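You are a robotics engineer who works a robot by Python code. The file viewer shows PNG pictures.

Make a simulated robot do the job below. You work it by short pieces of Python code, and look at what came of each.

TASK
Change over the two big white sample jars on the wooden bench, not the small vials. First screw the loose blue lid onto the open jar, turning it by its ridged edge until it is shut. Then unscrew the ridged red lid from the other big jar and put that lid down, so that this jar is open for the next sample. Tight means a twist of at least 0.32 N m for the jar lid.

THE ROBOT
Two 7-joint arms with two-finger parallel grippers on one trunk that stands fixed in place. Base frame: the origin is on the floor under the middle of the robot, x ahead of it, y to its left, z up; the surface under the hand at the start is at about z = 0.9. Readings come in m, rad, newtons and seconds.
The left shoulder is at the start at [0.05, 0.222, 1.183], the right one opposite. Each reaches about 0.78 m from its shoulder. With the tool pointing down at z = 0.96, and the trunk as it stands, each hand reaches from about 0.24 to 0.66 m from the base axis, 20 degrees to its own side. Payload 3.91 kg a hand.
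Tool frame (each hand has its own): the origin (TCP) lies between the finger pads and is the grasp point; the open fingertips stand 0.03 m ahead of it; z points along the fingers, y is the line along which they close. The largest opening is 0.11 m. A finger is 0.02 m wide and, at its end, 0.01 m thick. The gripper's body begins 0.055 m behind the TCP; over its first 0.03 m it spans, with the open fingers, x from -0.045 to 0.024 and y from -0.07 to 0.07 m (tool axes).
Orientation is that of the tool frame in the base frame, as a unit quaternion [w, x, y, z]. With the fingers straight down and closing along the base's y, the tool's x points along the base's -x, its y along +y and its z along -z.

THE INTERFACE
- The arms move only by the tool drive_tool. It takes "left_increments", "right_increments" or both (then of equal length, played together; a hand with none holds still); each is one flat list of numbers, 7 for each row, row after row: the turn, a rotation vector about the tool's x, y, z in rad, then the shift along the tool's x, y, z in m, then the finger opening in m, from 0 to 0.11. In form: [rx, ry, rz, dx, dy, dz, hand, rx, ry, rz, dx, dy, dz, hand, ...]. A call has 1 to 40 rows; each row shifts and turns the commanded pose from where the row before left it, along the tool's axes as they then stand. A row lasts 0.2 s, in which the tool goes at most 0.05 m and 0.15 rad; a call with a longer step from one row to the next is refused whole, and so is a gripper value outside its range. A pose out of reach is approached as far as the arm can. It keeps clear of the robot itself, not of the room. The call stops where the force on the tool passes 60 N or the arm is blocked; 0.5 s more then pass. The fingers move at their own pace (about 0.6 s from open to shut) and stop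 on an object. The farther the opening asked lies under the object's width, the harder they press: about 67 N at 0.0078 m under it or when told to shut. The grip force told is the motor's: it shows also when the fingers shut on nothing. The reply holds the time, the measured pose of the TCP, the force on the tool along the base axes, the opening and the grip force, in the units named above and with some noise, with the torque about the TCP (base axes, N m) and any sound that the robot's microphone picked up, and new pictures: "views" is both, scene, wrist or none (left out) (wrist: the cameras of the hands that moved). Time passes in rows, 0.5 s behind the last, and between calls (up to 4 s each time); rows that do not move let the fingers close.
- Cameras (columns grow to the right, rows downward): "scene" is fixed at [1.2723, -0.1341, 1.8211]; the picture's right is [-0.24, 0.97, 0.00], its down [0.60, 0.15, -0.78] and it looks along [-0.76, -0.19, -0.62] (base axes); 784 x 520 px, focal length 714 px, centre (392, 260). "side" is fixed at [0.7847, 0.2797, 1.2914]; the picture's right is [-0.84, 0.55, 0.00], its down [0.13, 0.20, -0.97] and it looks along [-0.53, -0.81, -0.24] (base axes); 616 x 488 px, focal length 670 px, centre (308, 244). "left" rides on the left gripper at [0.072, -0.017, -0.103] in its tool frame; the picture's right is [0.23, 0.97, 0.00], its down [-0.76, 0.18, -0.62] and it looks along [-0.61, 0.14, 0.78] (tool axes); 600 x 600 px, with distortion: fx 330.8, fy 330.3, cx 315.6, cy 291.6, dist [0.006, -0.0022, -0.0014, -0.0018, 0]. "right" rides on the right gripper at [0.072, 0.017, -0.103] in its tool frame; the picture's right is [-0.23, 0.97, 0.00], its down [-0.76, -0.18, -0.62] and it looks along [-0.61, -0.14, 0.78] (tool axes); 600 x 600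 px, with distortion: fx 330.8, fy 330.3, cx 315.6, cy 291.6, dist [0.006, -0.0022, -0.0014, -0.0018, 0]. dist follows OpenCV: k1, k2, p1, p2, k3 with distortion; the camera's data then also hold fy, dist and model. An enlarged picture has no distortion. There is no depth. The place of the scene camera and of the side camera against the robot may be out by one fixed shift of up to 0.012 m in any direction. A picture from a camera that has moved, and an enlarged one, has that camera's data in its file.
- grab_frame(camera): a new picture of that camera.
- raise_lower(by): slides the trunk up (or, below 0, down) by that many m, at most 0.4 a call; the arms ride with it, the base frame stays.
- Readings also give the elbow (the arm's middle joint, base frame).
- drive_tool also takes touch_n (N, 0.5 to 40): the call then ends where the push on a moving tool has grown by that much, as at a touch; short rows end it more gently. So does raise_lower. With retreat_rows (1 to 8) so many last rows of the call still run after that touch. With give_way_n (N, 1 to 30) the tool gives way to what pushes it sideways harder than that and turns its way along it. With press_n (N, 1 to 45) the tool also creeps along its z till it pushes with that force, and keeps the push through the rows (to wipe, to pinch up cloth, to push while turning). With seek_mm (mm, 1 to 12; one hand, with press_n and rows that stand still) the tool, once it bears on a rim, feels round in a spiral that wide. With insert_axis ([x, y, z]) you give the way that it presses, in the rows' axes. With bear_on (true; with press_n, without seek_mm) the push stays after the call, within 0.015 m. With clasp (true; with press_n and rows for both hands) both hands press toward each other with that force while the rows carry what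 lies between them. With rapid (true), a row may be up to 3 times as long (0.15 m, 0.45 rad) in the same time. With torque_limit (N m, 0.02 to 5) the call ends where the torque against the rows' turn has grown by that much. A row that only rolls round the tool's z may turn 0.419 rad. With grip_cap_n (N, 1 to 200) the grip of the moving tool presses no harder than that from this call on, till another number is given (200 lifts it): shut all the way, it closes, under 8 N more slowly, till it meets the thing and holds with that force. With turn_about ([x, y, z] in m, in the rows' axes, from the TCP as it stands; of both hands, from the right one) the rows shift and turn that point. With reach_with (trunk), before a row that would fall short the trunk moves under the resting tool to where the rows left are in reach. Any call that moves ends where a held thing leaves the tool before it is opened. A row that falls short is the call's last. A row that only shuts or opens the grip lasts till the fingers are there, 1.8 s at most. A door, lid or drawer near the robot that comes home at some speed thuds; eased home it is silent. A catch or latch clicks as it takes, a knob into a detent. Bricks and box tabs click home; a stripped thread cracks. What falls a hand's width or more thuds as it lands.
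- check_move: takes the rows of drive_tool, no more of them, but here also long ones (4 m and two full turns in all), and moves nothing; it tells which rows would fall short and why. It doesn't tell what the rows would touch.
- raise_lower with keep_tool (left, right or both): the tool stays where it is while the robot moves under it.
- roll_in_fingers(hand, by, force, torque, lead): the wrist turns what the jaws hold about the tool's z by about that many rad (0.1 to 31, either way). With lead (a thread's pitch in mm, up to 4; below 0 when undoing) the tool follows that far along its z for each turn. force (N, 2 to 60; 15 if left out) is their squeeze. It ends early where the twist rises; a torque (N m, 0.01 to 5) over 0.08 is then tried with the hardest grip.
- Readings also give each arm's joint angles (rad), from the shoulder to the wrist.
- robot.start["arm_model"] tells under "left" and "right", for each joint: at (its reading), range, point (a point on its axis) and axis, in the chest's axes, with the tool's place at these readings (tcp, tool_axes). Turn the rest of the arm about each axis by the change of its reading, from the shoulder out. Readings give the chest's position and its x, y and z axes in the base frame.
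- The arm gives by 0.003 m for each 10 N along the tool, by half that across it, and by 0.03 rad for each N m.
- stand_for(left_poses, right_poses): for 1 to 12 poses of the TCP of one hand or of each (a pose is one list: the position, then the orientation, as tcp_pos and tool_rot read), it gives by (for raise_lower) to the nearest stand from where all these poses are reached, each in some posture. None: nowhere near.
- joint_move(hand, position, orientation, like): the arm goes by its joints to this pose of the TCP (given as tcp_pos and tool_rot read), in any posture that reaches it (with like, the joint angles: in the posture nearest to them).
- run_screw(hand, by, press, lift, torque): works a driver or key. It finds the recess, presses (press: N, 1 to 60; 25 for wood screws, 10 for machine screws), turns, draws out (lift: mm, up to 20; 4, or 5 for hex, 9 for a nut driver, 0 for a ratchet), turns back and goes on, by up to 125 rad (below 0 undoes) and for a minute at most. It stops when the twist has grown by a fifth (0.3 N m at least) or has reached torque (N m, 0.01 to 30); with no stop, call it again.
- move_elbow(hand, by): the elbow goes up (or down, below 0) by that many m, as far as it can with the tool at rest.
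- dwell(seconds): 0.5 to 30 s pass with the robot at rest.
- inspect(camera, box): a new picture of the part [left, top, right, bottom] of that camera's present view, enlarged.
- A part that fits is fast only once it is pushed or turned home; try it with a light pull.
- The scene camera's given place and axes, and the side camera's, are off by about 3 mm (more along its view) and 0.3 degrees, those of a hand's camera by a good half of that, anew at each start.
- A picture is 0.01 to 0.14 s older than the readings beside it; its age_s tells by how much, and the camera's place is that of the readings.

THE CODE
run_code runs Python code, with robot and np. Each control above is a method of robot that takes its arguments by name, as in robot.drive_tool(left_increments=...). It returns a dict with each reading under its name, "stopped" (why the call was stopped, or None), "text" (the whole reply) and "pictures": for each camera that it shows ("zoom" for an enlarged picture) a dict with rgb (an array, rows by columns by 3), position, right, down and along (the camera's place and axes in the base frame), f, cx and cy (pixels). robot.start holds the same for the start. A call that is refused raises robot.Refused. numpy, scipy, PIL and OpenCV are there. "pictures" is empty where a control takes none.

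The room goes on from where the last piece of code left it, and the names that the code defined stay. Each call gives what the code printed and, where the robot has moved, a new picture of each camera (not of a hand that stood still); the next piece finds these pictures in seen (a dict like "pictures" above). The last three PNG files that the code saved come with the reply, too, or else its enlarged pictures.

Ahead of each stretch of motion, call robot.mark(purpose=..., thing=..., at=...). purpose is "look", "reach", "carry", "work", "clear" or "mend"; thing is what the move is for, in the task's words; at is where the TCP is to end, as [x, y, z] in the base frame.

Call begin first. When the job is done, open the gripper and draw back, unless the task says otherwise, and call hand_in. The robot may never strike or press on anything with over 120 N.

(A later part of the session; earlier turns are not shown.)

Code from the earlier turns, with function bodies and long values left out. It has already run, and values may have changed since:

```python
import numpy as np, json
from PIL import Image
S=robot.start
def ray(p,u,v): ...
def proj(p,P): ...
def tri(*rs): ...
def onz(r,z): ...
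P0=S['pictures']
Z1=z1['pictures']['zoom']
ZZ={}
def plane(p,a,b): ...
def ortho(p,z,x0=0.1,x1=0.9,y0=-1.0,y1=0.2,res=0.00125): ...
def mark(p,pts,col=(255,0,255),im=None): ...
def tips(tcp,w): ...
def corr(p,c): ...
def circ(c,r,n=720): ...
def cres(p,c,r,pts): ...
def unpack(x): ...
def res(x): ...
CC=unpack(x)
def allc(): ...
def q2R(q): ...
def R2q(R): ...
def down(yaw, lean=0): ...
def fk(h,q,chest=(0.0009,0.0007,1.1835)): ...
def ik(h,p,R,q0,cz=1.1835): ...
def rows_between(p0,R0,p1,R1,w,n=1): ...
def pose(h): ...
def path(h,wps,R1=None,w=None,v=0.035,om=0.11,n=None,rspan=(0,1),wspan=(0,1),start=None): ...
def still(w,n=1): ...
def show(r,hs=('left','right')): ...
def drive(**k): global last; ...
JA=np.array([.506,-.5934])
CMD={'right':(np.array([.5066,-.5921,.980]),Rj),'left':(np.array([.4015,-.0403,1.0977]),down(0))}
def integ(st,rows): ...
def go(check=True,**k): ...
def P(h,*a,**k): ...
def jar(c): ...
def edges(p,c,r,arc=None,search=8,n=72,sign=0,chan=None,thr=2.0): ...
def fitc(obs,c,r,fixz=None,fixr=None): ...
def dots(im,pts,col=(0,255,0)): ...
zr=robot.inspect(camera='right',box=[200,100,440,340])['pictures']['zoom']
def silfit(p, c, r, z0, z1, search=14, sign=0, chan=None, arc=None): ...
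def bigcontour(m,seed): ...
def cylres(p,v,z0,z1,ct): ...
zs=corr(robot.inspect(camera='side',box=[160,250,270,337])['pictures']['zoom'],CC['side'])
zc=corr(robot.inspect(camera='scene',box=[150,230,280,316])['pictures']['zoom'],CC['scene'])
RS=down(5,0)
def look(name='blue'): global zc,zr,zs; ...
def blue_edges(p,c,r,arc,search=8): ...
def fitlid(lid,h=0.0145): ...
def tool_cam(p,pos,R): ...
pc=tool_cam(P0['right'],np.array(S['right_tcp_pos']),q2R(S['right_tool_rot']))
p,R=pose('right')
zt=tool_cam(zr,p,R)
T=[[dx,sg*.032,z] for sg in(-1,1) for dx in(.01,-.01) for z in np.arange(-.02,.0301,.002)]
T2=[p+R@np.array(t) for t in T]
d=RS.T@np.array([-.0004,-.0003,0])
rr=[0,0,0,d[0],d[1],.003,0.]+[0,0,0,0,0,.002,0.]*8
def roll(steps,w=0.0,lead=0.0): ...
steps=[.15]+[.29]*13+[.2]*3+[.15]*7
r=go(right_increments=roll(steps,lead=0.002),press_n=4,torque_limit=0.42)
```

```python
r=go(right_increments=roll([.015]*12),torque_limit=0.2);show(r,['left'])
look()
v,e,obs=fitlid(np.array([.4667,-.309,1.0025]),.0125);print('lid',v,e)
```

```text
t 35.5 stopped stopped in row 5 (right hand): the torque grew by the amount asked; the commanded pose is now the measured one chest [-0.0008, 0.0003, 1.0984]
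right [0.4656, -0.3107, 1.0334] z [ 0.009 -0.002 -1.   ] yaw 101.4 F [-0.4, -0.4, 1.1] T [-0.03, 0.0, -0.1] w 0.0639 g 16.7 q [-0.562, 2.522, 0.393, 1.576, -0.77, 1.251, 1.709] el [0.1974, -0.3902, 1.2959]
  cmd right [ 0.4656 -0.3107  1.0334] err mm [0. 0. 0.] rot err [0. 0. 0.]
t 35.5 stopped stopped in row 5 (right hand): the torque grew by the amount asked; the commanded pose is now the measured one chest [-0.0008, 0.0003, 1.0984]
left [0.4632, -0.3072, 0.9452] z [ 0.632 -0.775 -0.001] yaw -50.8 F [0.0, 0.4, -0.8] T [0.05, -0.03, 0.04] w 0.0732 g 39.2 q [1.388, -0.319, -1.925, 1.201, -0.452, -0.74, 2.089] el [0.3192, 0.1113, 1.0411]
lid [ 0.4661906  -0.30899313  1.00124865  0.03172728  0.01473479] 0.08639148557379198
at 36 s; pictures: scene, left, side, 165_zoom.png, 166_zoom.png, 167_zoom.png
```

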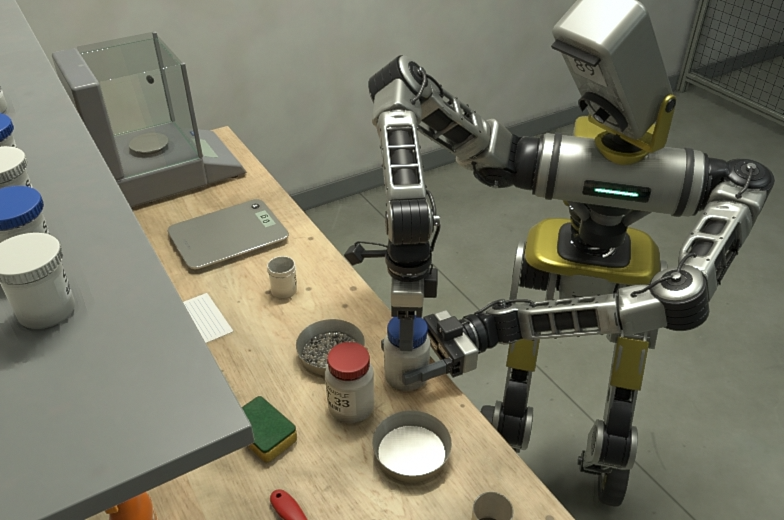

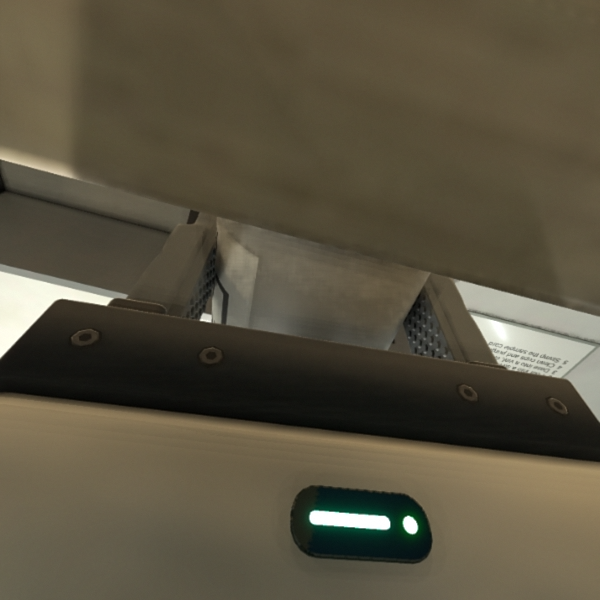

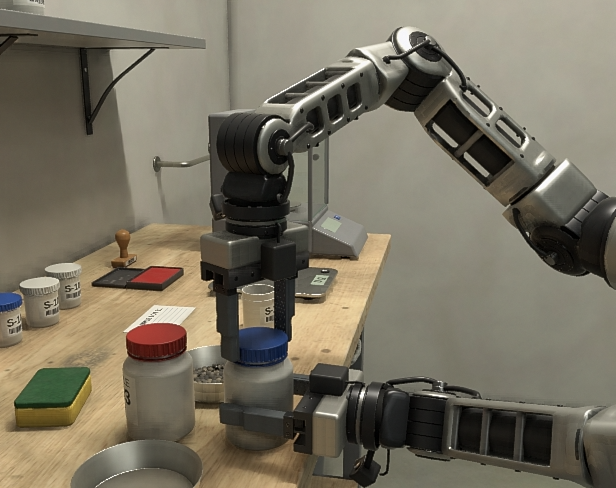

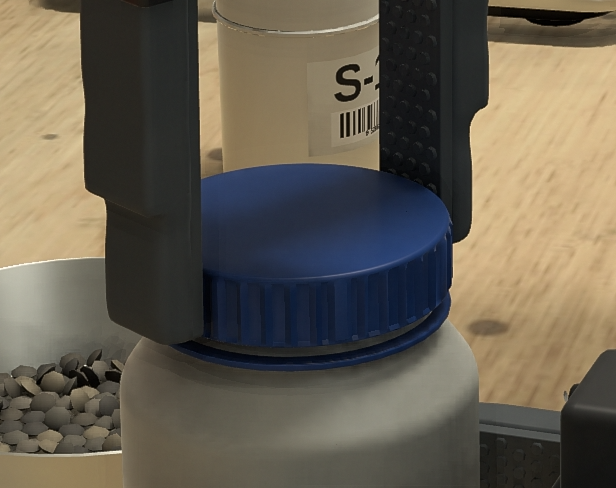

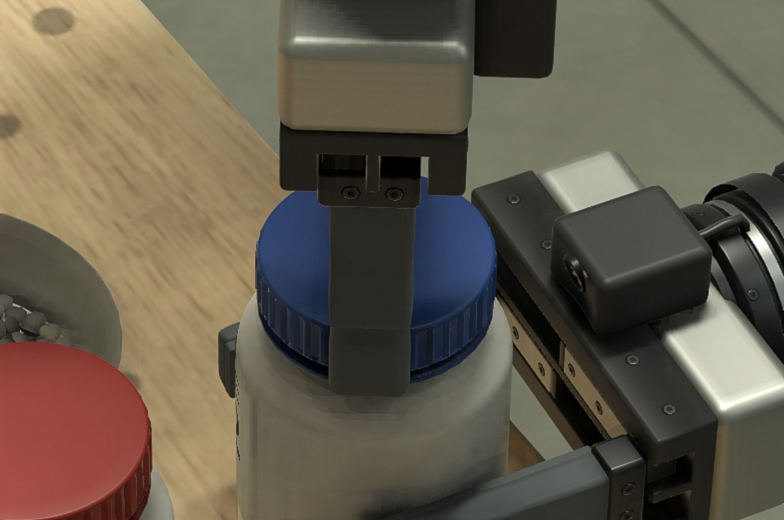

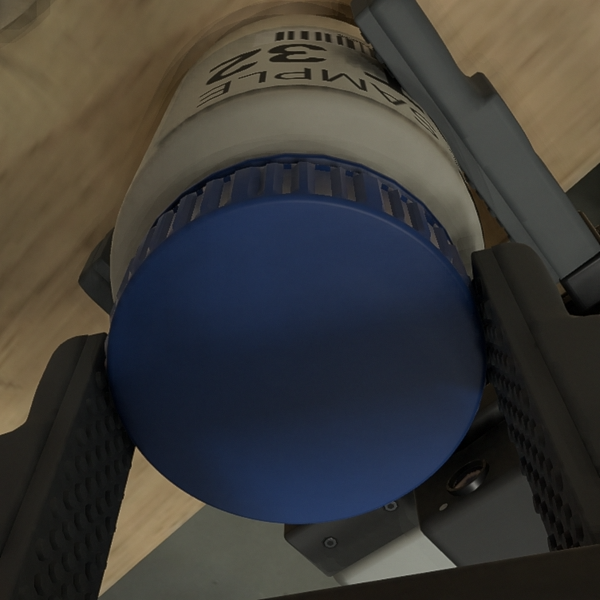

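```python
r=go(right_increments=roll([.012]*3)+still(0.0,2),torque_limit=0.7);show(r,['left'])
zr=robot.inspect(camera='right',box=[200,100,440,340])['pictures']['zoom']
```

```text
t 37.4 stopped None chest [-0.0008, 0.0003, 1.0981]
right [0.4657, -0.3104, 1.0335] z [ 0.009 -0.005 -1.   ] yaw 99.3 F [-0.5, -1.8, 0.3] T [0.0, -0.03, 0.57] w 0.0639 g 16.0 q [-0.59, 2.477, 0.464, 1.576, -0.834, 1.293, 1.789] el [0.1999, -0.4005, 1.2892]
  cmd right [ 0.4656 -0.3107  1.0334] err mm [0.1 0.3 0.1] rot err [-0.003  -0.0002 -0.0009]
t 37.4 stopped None chest [-0.0008, 0.0003, 1.0981]
left [0.4633, -0.3069, 0.9452] z [ 0.617 -0.787 -0.001] yaw -51.9 F [1.6, 1.1, 0.1] T [-0.05, 0.06, -0.53] w 0.0732 g 39.7 q [1.389, -0.311, -1.923, 1.203, -0.468, -0.721, 2.101] el [0.323, 0.1156, 1.0412]
at 37 s; pictures: scene, side, 171_zoom.png
```

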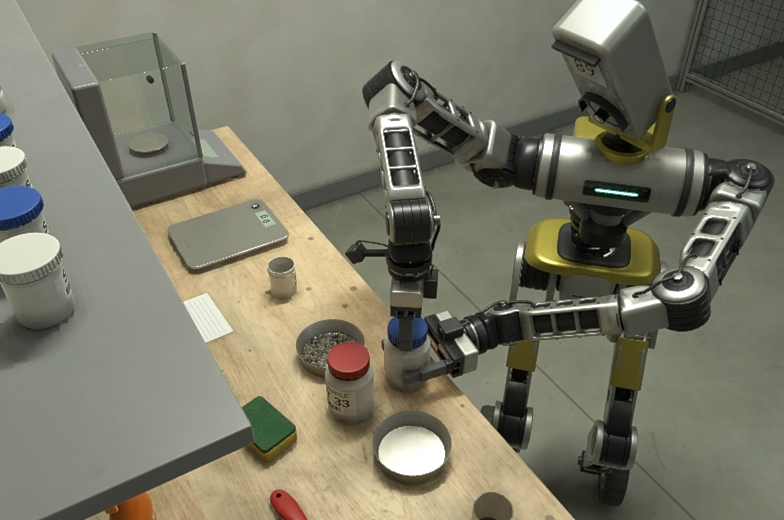

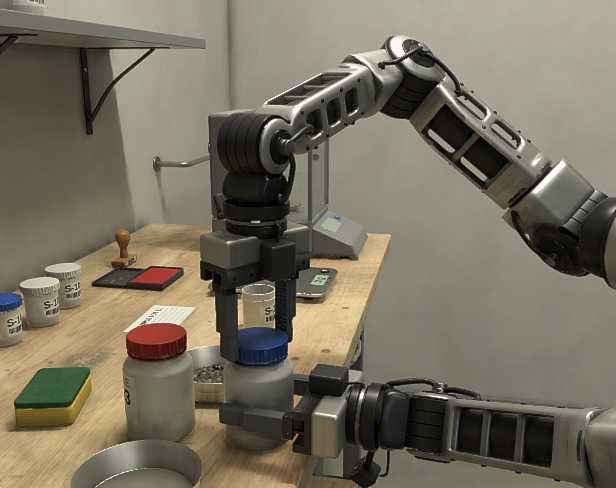

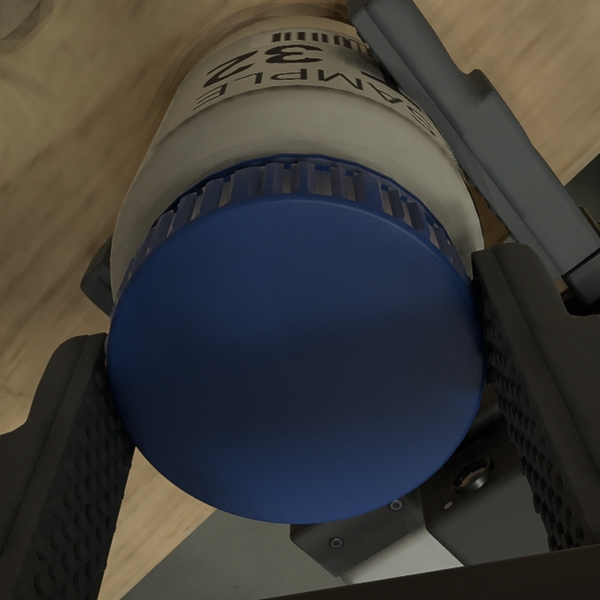

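```python
ob=[(corr(Z1,CC['scene']),np.array([(421,272),(599,262),(512,206),(450,318),(570,220),(450,222)],float)),(corr(ZZ['dr'],CC['side']),np.array([(598,178),(440,115),(440,250),(540,132),(560,222),(360,250)],float))]
print('seed dish',fitc(ob,np.array([.46,-.45,.93]),.06))
ob=[(corr(P0['scene'],CC['scene']),np.array([(373,442),(452,438),(412,411),(412,473)],float)),(corr(P0['side'],CC['side']),np.array([(203,466),(140,440),(72,482)],float))]
print('empty dish',fitc(ob,np.array([.615,-.265,.93]),.06))
CMD['right']=(pose('right')[0],down(99.3));Rc=CMD['right'][1]
uA=np.array([.456,-.371])/np.hypot(.456,.371)
Rnow=pose('right')[1]
for short in(.012,.018,.024,.03):
    e=JA-short*uA
    rr=P('right',[[.4657,-.3104,1.085],[.44,-.36,1.11],[.43,-.43,1.105],[*(e-.05*uA+[0,.01]),1.088],[*(e-.008*uA),1.055],[*e,1.0335]],Rc,0.0,n=20)
    print(short,e,robot.check_move(right_increments=rr)['text'])
```

```text
seed dish (array([ 0.45114426, -0.45029947,  0.92909546,  0.06113645]), np.float64(0.28171874246783546))
empty dish (array([ 0.61412139, -0.26555333,  0.9286563 ,  0.05997187]), np.float64(0.035544324825904014))
0.012 [ 0.49669163 -0.58582674] every row is in reach
0.018 [ 0.49203744 -0.58204011] every row is in reach
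0.024 [ 0.48738326 -0.57825348] every row is in reach
0.03 [ 0.48272907 -0.57446686] every row is in reach
at 37 s; pictures: scene, side
```

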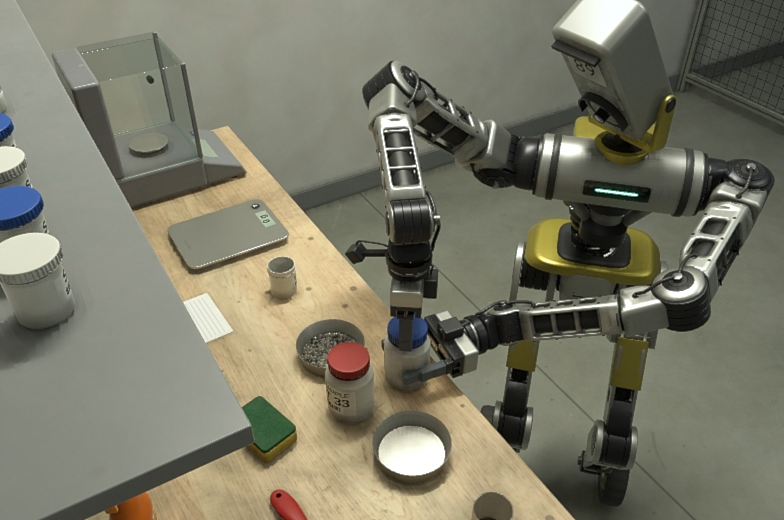

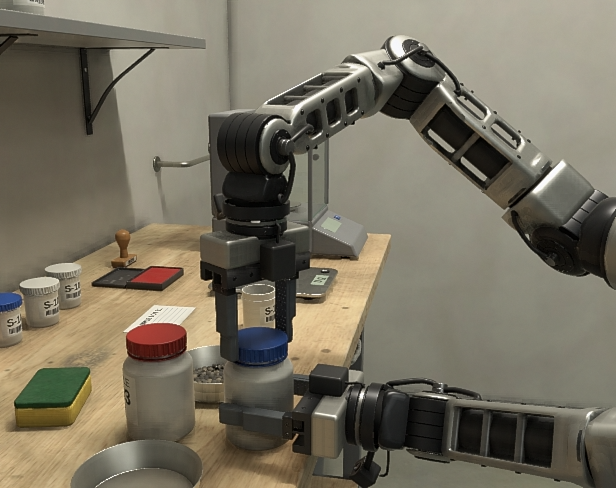

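```python
CMD['right']=pose('right');CMD['left']=pose('left');Rc=CMD['right'][1];p=CMD['right'][0]
e=JA-.018*uA
rr=still(0.0)+P('right',[[p[0],p[1],1.09],[.44,-.36,1.112],[.43,-.43,1.107],[*(e-.05*uA+[0,.01]),1.09],[*(e-.006*uA),1.058],[*e,1.041]],Rc,0.0,n=17)
ll=still(0.11,18)
robot.mark(purpose='carry',thing='jar with the blue lid',at=[*e,1.033])
r=go(right_increments=rr,left_increments=ll)
if r['stopped'] is None:
    r=go(right_increments=[0,0,0,0,0,.003,0.]*5,touch_n=2.0,check=False);show(r,['left'])
```

```text
t 41.8 stopped None chest [-0.0007, 0.0003, 1.0988]
left [0.4629, -0.3072, 0.9452] z [ 0.632 -0.775 -0.001] yaw -50.8 F [-0.6, -0.6, -0.1] T [0.03, -0.03, 0.03] w 0.1101 g 0.1 q [1.388, -0.319, -1.925, 1.201, -0.452, -0.742, 2.087] el [0.3231, 0.1095, 1.0415]
right [0.492, -0.5822, 1.04] z [ 0.009 -0.002 -1.   ] yaw 98.9 F [0.3, 0.2, -0.8] T [0.01, -0.03, -0.01] w 0.0639 g 16.1 q [-1.079, 2.368, 0.552, 0.382, -0.845, 1.662, 0.88] el [0.2519, -0.4238, 1.1865]
  cmd left [ 0.4633 -0.3069  0.9452] err mm [-0.4 -0.3  0. ] rot err [ 0.0013 -0.0006  0.0203]
  cmd right [ 0.492 -0.582  1.041] err mm [-0.  -0.2 -1. ] rot err [ 0.0029  0.0002 -0.0072]
t 43.2 stopped stopped in row 4 (right hand): the force on the tool changed by as much as was asked; the commanded pose now lies on the row's line, as far along as the tool got chest [-0.0009, 0.0003, 1.0988]
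right [0.4908, -0.5811, 1.0338] z [ 0.009 -0.002 -1.   ] yaw 98.9 F [-0.3, 0.5, 0.5] T [0.03, 0.02, -0.04] w 0.0639 g 15.7 q [-1.063, 2.351, 0.543, 0.436, -0.848, 1.632, 0.902] el [0.2487, -0.4266, 1.1891]
  cmd right [ 0.4908 -0.5811  1.0338] err mm [0. 0. 0.] rot err [0. 0. 0.]
t 43.2 stopped stopped in row 4 (right hand): the force on the tool changed by as much as was asked; the commanded pose now lies on the row's line, as far along as the tool got chest [-0.0009, 0.0003, 1.0988]
left [0.4628, -0.3072, 0.9452] z [ 0.634 -0.773 -0.002] yaw -50.7 F [-0.1, 0.0, -0.6] T [-0.02, -0.01, -0.04] w 0.1101 g 0.1 q [1.386, -0.319, -1.925, 1.201, -0.452, -0.742, 2.087] el [0.3231, 0.1095, 1.0415]
at 43 s; pictures: scene, right, left, side
```

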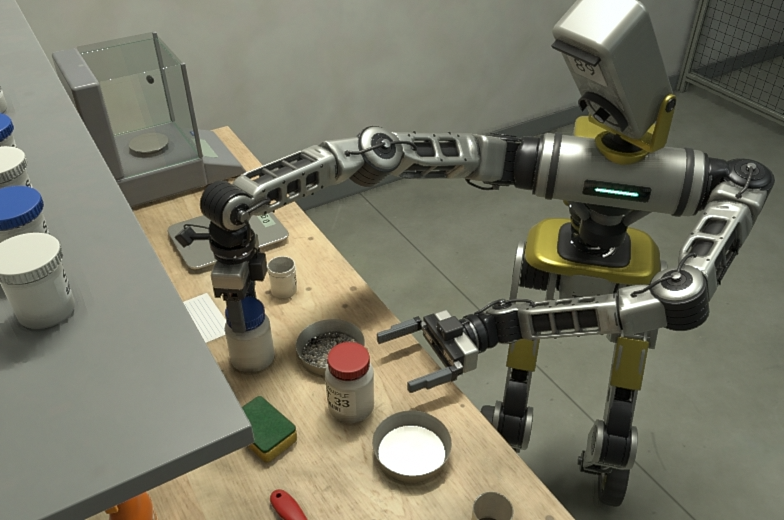

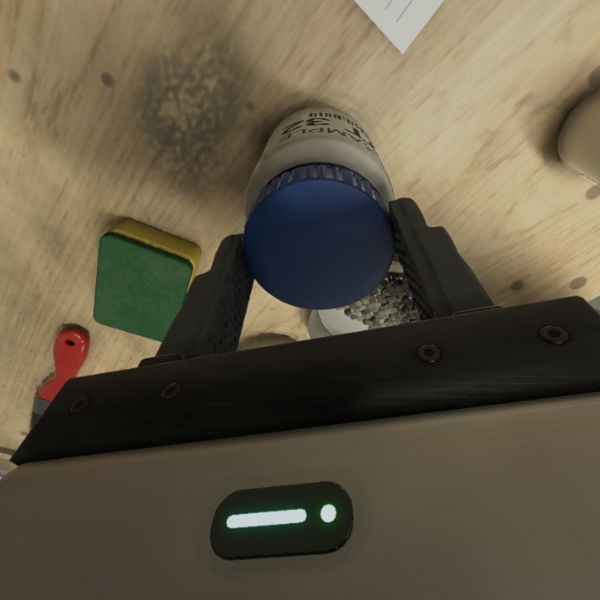

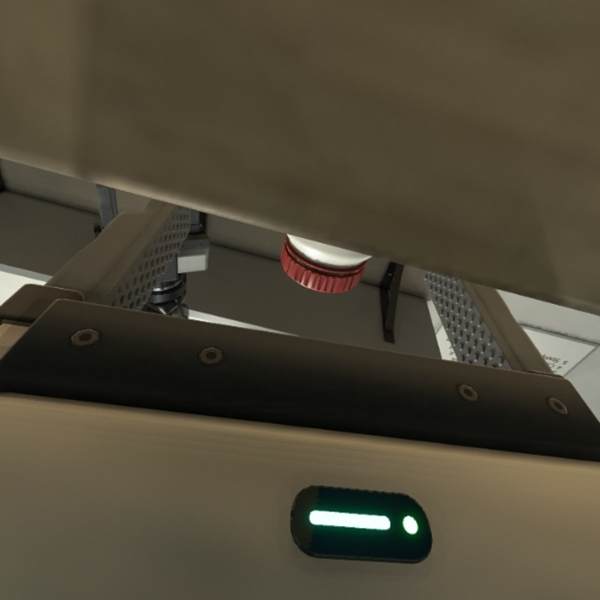

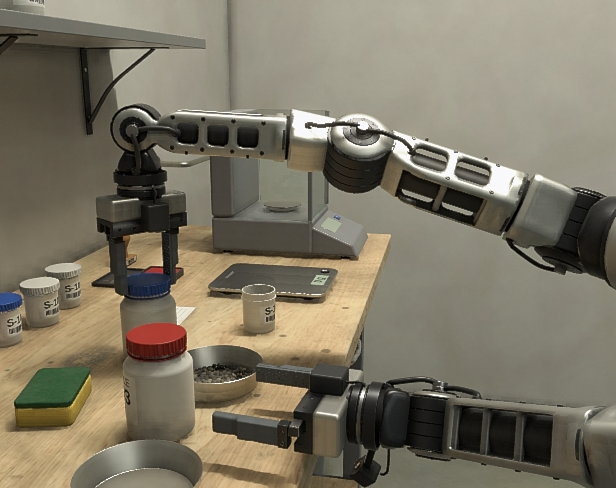

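```python
p=CMD['right'][0];RD=np.array([.5517,-.3821]);RU=down(48,0)
rr=still(0.087)+P('right',[p+[-.001,.012,.018],[.497,-.52,1.07],[.54,-.41,1.072],[*RD,1.062]],RU,0.087,n=10,rspan=(0.25,1))
robot.mark(purpose='reach',thing='red lid',at=[*RD,1.033])
r=go(right_increments=rr,views='wrist');print([l for l in r['text'].split('\n') if 'allow' in l])
rd=np.array([.8,-.4,-.4])
zs=corr(robot.inspect(camera='side',box=[100,290,220,385])['pictures']['zoom'],CC['side'])
zc=corr(robot.inspect(camera='scene',box=[285,305,415,392])['pictures']['zoom'],CC['scene'])
zr=robot.inspect(camera='right',box=[200,100,440,340])['pictures']['zoom']
p,R=pose('right');T=[p+R@[dx,sg*(.0865/2),.03] for dx in(-.01,.01) for sg in(-1,1)]
for n,q in zip('abc',(zs,zc,zr)):Image.fromarray(mark(q,np.vstack([T,circ([*RD,1.0155],.032,60),circ([*RD,1.001],.032,60)]),(0,255,0))).save(n+'.png')
```

```text
t 46.1 stopped None chest [-0.0003, -0.0002, 1.1003]
right [0.5502, -0.3814, 1.0606] z [-0.004  0.    -1.   ] yaw 48.2 F [0.4, 0.2, 0.2] T [0.0, 0.01, 0.05] w 0.0869 g 0.1 q [-0.918, 2.569, 0.62, 0.873, -0.819, 1.555, 2.327] el [0.2645, -0.3719, 1.2428]
  cmd right [ 0.5517 -0.3821  1.062 ] err mm [-1.5  0.7 -1.4] rot err [0.0002 0.0045 0.0028]
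["right joints allow a turn about the tool's z of: [0.524, -5.411]"]
at 46 s; pictures: scene, right, side, a.png, b.png, c.png
```

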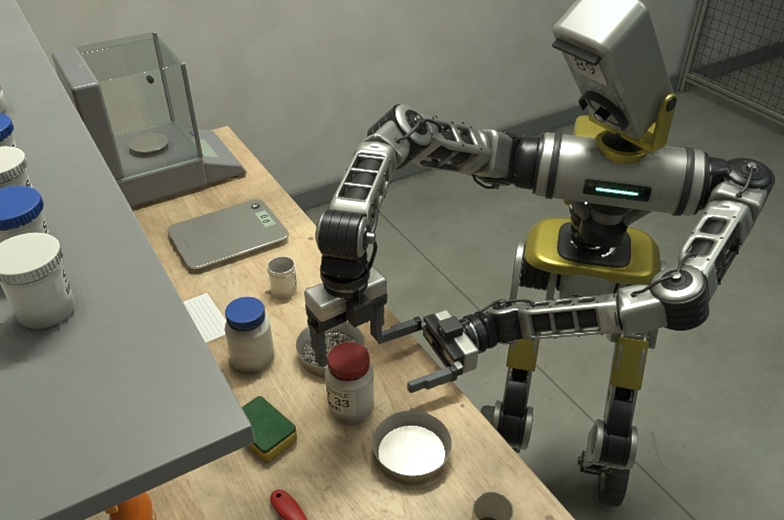

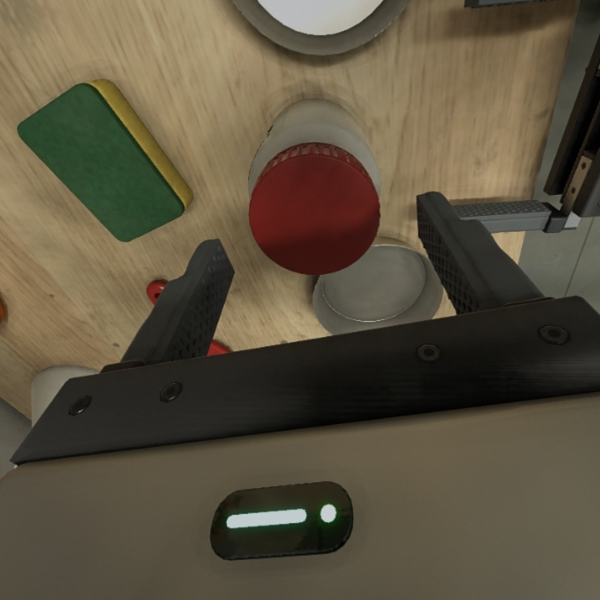

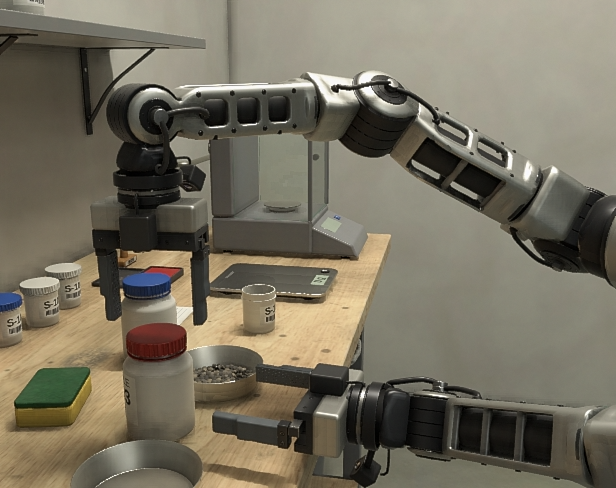

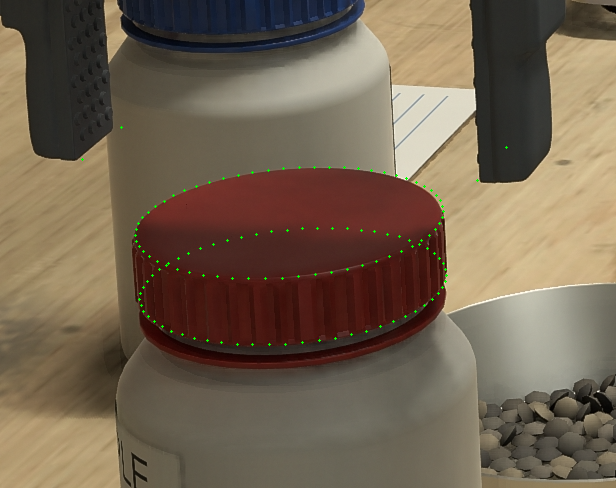

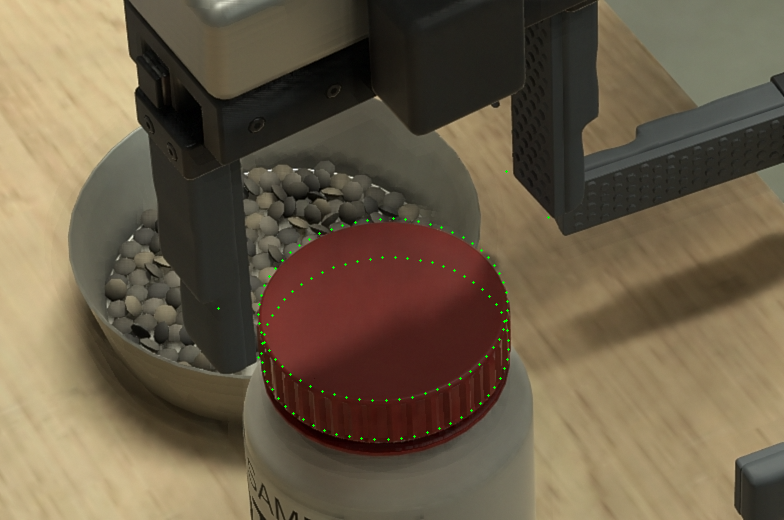

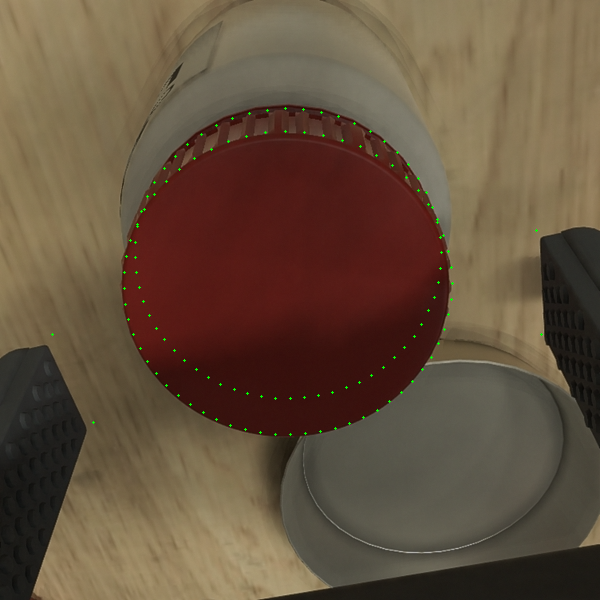

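```python
CMD['right']=(pose('right')[0],RU);p=CMD['right'][0]
rr=P('right',[p+[.0005,-.0015,-.0272]],RU,(0.087,0.08),n=3)+still(0.0)
r=go(right_increments=rr,grip_cap_n=40)
zs=corr(robot.inspect(camera='side',box=[100,290,220,385])['pictures']['zoom'],CC['side'])
RDtcp=pose('right')[0]
if r['stopped'] is None and 0.06<r['right_width']<0.067 and np.linalg.norm(r['right_contact_force'])<8:
    p=CMD['right'][0];dz=p[2]-1.033
    robot.mark(purpose='carry',thing='jar with the red lid',at=[.4656,-.3107,1.033])
    rr=P('right',[[p[0]-.003,p[1]+.001,1.06+dz],[.514,-.368,1.071+dz],[.481,-.329,1.057+dz],[.4656,-.3107,1.040+dz]],RU,0.0,n=10)
    r=go(right_increments=rr)
    if r['stopped'] is None:r=go(right_increments=[0,0,0,0,0,.003,0.]*5,touch_n=2.0,check=False);show(r,['left'])
```

```text
t 48.4 stopped None chest [-0.0006, 0.0003, 1.0986]
right [0.5544, -0.3834, 1.0334] z [-0.004  0.    -1.   ] yaw 48.3 F [-1.0, 0.8, -0.3] T [-0.01, 0.02, 0.0] w 0.0626 g 37.4 q [-0.951, 2.536, 0.637, 0.92, -0.852, 1.499, 2.344] el [0.2631, -0.3825, 1.2345]
  cmd right [ 0.5507 -0.3829  1.0334] err mm [ 3.7 -0.5  0. ] rot err [0.0002 0.0045 0.0054]
t 50.7 stopped None chest [-0.0006, 0.0003, 1.0988]
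right [0.467, -0.313, 1.0418] z [-0.004 -0.002 -1.   ] yaw 48.2 F [0.2, 0.3, 0.3] T [-0.01, -0.02, 0.02] w 0.0626 g 38.1 q [-0.637, 2.416, 0.578, 1.545, -0.904, 1.384, 2.71] el [0.1964, -0.4136, 1.274]
  cmd right [ 0.4656 -0.3107  1.0404] err mm [ 1.4 -2.3  1.4] rot err [-0.0016  0.0037  0.0028]
t 52.1 stopped stopped in row 4 (right hand): the force on the tool changed by as much as was asked; the commanded pose now lies on the row's line, as far along as the tool got chest [-0.0006, 0.0003, 1.0988]
right [0.466, -0.3126, 1.0329] z [-0.004  0.    -1.   ] yaw 48.3 F [0.0, -0.3, -0.2] T [0.02, -0.04, -0.02] w 0.0626 g 38.1 q [-0.642, 2.41, 0.569, 1.56, -0.911, 1.361, 2.714] el [0.1989, -0.4143, 1.2722]
  cmd right [ 0.466  -0.3126  1.0329] err mm [0. 0. 0.] rot err [0. 0. 0.]
t 52.1 stopped stopped in row 4 (right hand): the force on the tool changed by as much as was asked; the commanded pose now lies on the row's line, as far along as the tool got chest [-0.0006, 0.0003, 1.0988]
left [0.4628, -0.3072, 0.9452] z [ 0.633 -0.774 -0.001] yaw -50.7 F [-0.3, -0.2, -0.4] T [0.01, -0.02, 0.0] w 0.1101 g 0.1 q [1.386, -0.319, -1.923, 1.199, -0.454, -0.742, 2.087] el [0.3204, 0.1123, 1.0418]
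at 52 s; pictures: scene, right, side, 190_zoom.png
```

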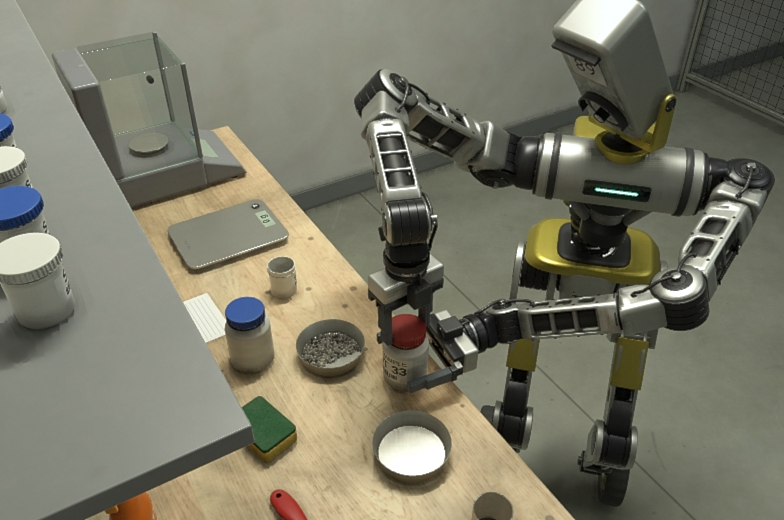

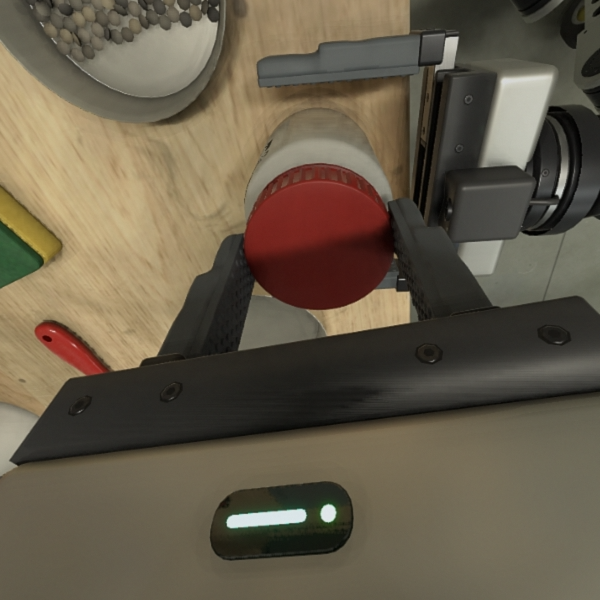

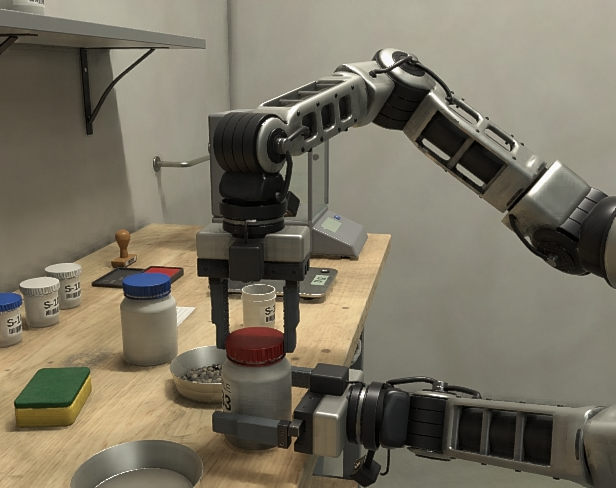

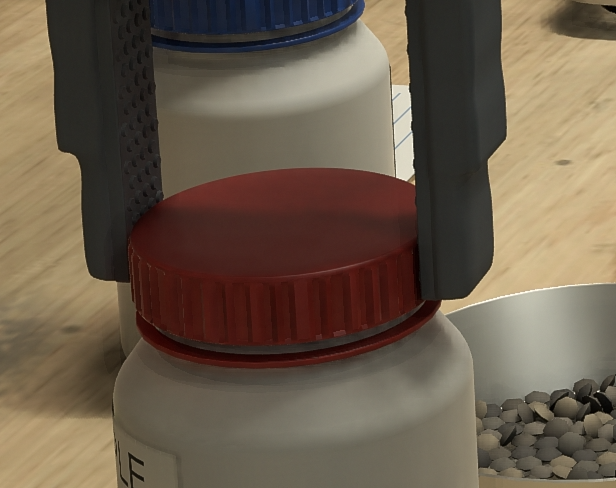

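```python
robot.mark(purpose='reach',thing='jar with the red lid (left hand holds it)',at=pose('left')[0].tolist())
CMD['left']=pose('left')
r=go(left_increments=still(0.0),grip_cap_n=45,check=False);show(r,['right'])
if r['stopped'] is None and 0.07<r['left_width']<0.077:
    steps=[-.04,-.08,-.15,-.22]+[-.3]*15+[-.22,-.12]
    print(sum(steps))
    robot.mark(purpose='work',thing='red lid',at=[.466,-.3126,1.037])
    r=go(right_increments=roll(steps,lead=0.004),torque_limit=1.6);show(r,['left']);print(r['text'][-500:])
    look()
```

```text
t 53.7 stopped None chest [-0.0006, 0.0003, 1.0988]
left [0.4629, -0.3071, 0.9452] z [ 0.633 -0.774 -0.001] yaw -50.7 F [1.0, 0.1, 0.2] T [-0.02, 0.02, 0.02] w 0.0738 g 38.9 q [1.386, -0.319, -1.923, 1.199, -0.454, -0.742, 2.089] el [0.3204, 0.1123, 1.0418]
  cmd left [ 0.4628 -0.3072  0.9452] err mm [0.1 0.1 0. ] rot err [0. 0. 0.]
t 53.7 stopped None chest [-0.0006, 0.0003, 1.0988]
right [0.4661, -0.3126, 1.0329] z [-0.004  0.    -1.   ] yaw 48.3 F [-0.3, -0.8, 0.3] T [-0.01, 0.01, 0.03] w 0.0626 g 38.1 q [-0.644, 2.412, 0.569, 1.559, -0.909, 1.363, 2.714] el [0.1989, -0.4143, 1.2722]
-5.33
t 59.1 stopped None chest [-0.0006, 0.0003, 1.099]
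right [0.4656, -0.3114, 1.0362] z [ 0.002  0.002 -1.   ] yaw -6.0 F [0.4, 0.2, 0.1] T [0.01, -0.01, 0.03] w 0.0626 g 37.8 q [-0.878, 2.243, 0.993, 1.56, -1.161, 1.571, -2.498] el [0.2097, -0.446, 1.2188]
  cmd right [ 0.466  -0.3126  1.0363] err mm [-0.4  1.2 -0.1] rot err [ 0.0017 -0.0066  0.006 ]
t 59.1 stopped None chest [-0.0006, 0.0003, 1.099]
left [0.4633, -0.3072, 0.945] z [ 0.63  -0.776 -0.001] yaw -50.9 F [-0.3, 0.3, 0.0] T [0.04, 0.01, -0.01] w 0.072 g 37.9 q [1.382, -0.318, -1.923, 1.197, -0.459, -0.737, 2.089] el [0.3204, 0.1123, 1.0418]
3114, 1.0362]
right_tool_rot: [0.001, 0.052, 0.999, 0.001]
right_contact_force: [0.4, 0.2, 0.1]
right_ft_torque: [0.01, -0.01, 0.03]
right_width: 0.0626
right_grip_force: 37.8
right_joint angles: [-0.878, 2.243, 0.993, 1.56, -1.161, 1.571, -2.498]
right_elbow: [0.2097, -0.446, 1.2188]
right joints allow a turn about the tool's z of: [5.76, -0.524]
trunk travel left (down, up): [-0.341, 0.141]
chest position: [-0.0006, 0.0003, 1.099]
chest axes: [[1.0, 0.0, 0.0], [0.0, 1.0, 0.0], [0.0, 0.0, 1.0]]
at 59 s; pictures: scene, right, left, side, 198_zoom.png, 199_zoom.png, 200_zoom.png
```

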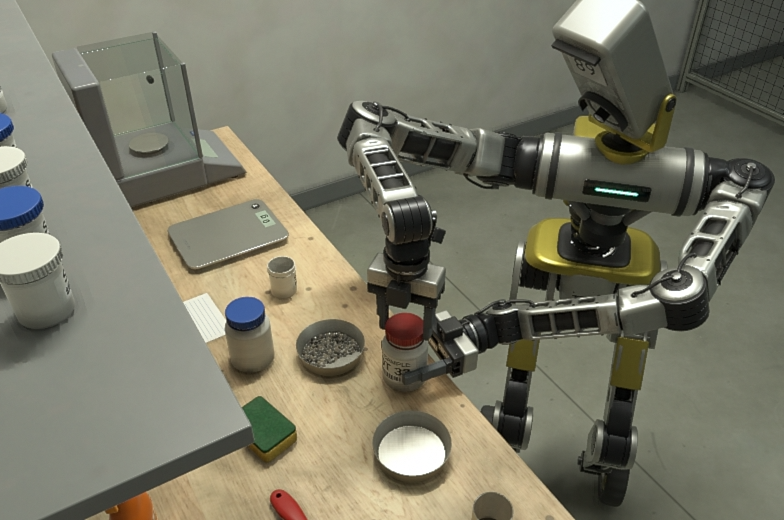

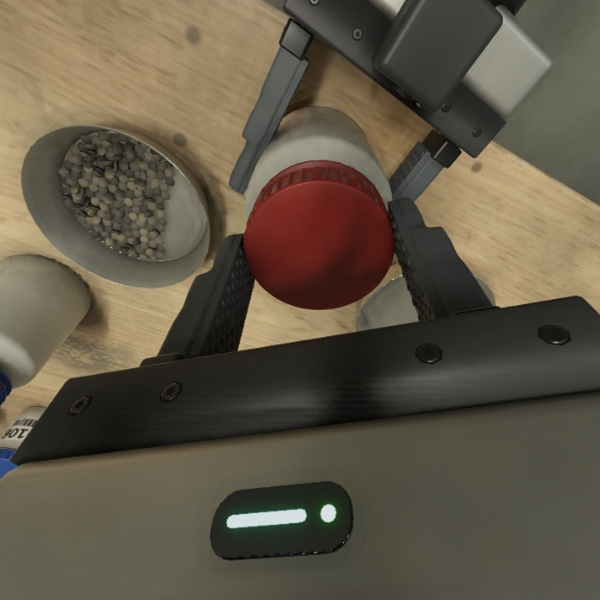

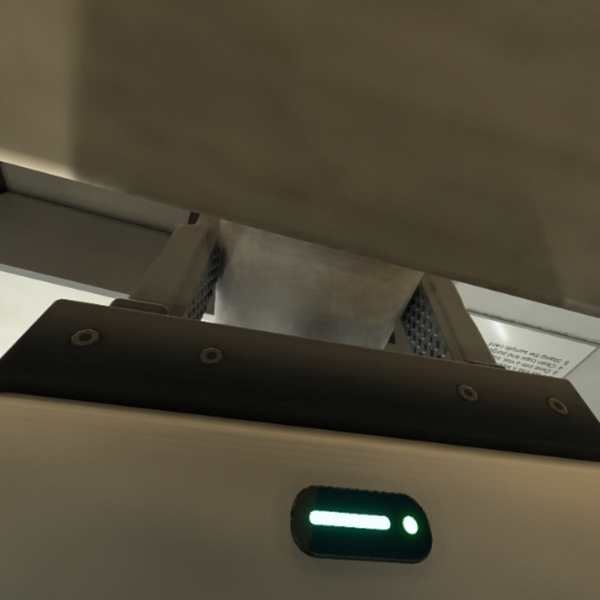

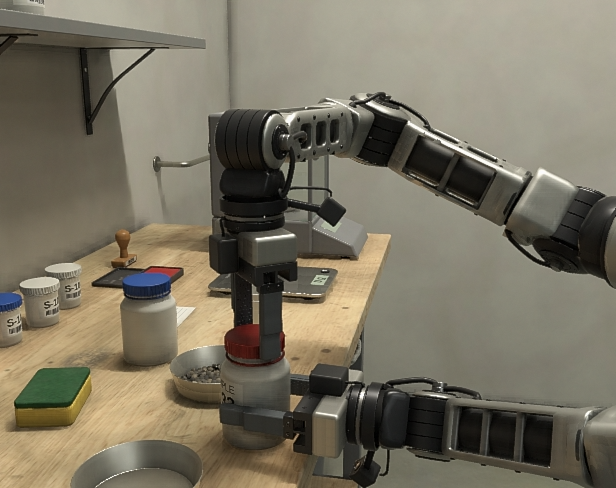

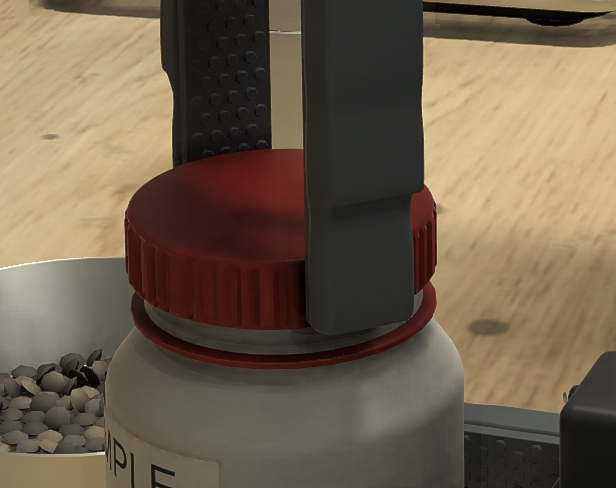

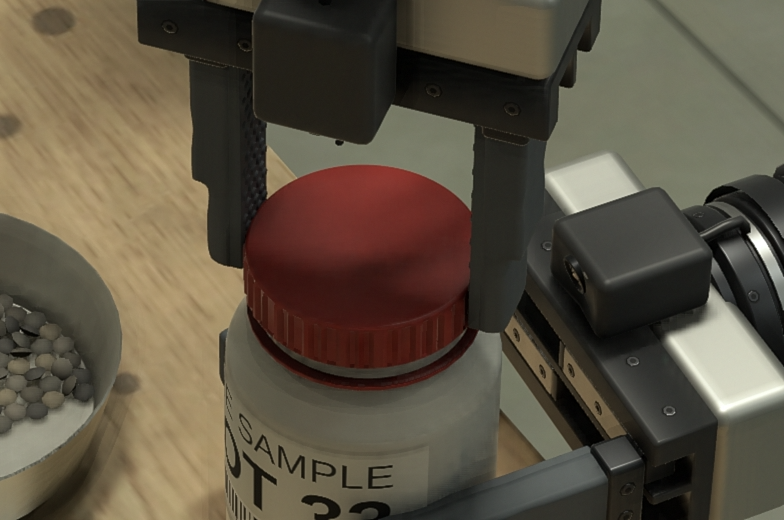

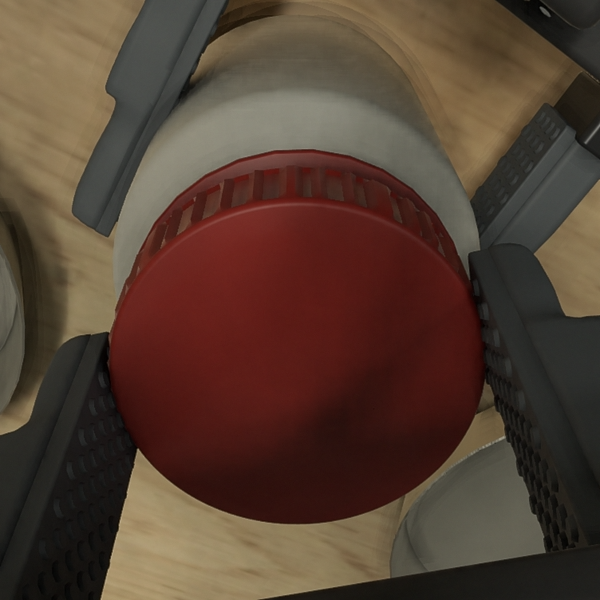

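```python
LP=np.array([.342,-.462])
robot.mark(purpose='carry',thing='red lid',at=[*LP,.933])
r=go(right_increments=[0,0,0,0,0,-.003,0.]+[0,0,0,0,0,-.005,0.]*3,touch_n=5);show(r,['left'])
look()
```

```text
t 60.3 stopped None chest [-0.0006, 0.0004, 1.099]
right [0.4667, -0.3116, 1.0548] z [ 0.002  0.002 -1.   ] yaw -6.0 F [0.2, 0.3, -0.1] T [0.02, 0.0, 0.02] w 0.0626 g 37.9 q [-0.85, 2.26, 1.002, 1.527, -1.138, 1.609, -2.51] el [0.2117, -0.4413, 1.2263]
  cmd right [ 0.4661 -0.3126  1.0543] err mm [0.6 1.  0.5] rot err [ 0.0017 -0.0066  0.006 ]
t 60.3 stopped None chest [-0.0006, 0.0004, 1.099]
left [0.463, -0.3074, 0.945] z [ 0.631 -0.775 -0.001] yaw -50.8 F [-0.5, 0.6, 0.3] T [0.01, 0.02, -0.03] w 0.072 g 38.4 q [1.382, -0.318, -1.923, 1.197, -0.459, -0.737, 2.089] el [0.3204, 0.1123, 1.0418]
at 60 s; pictures: scene, right, left, side, 204_zoom.png, 205_zoom.png, 206_zoom.png
```

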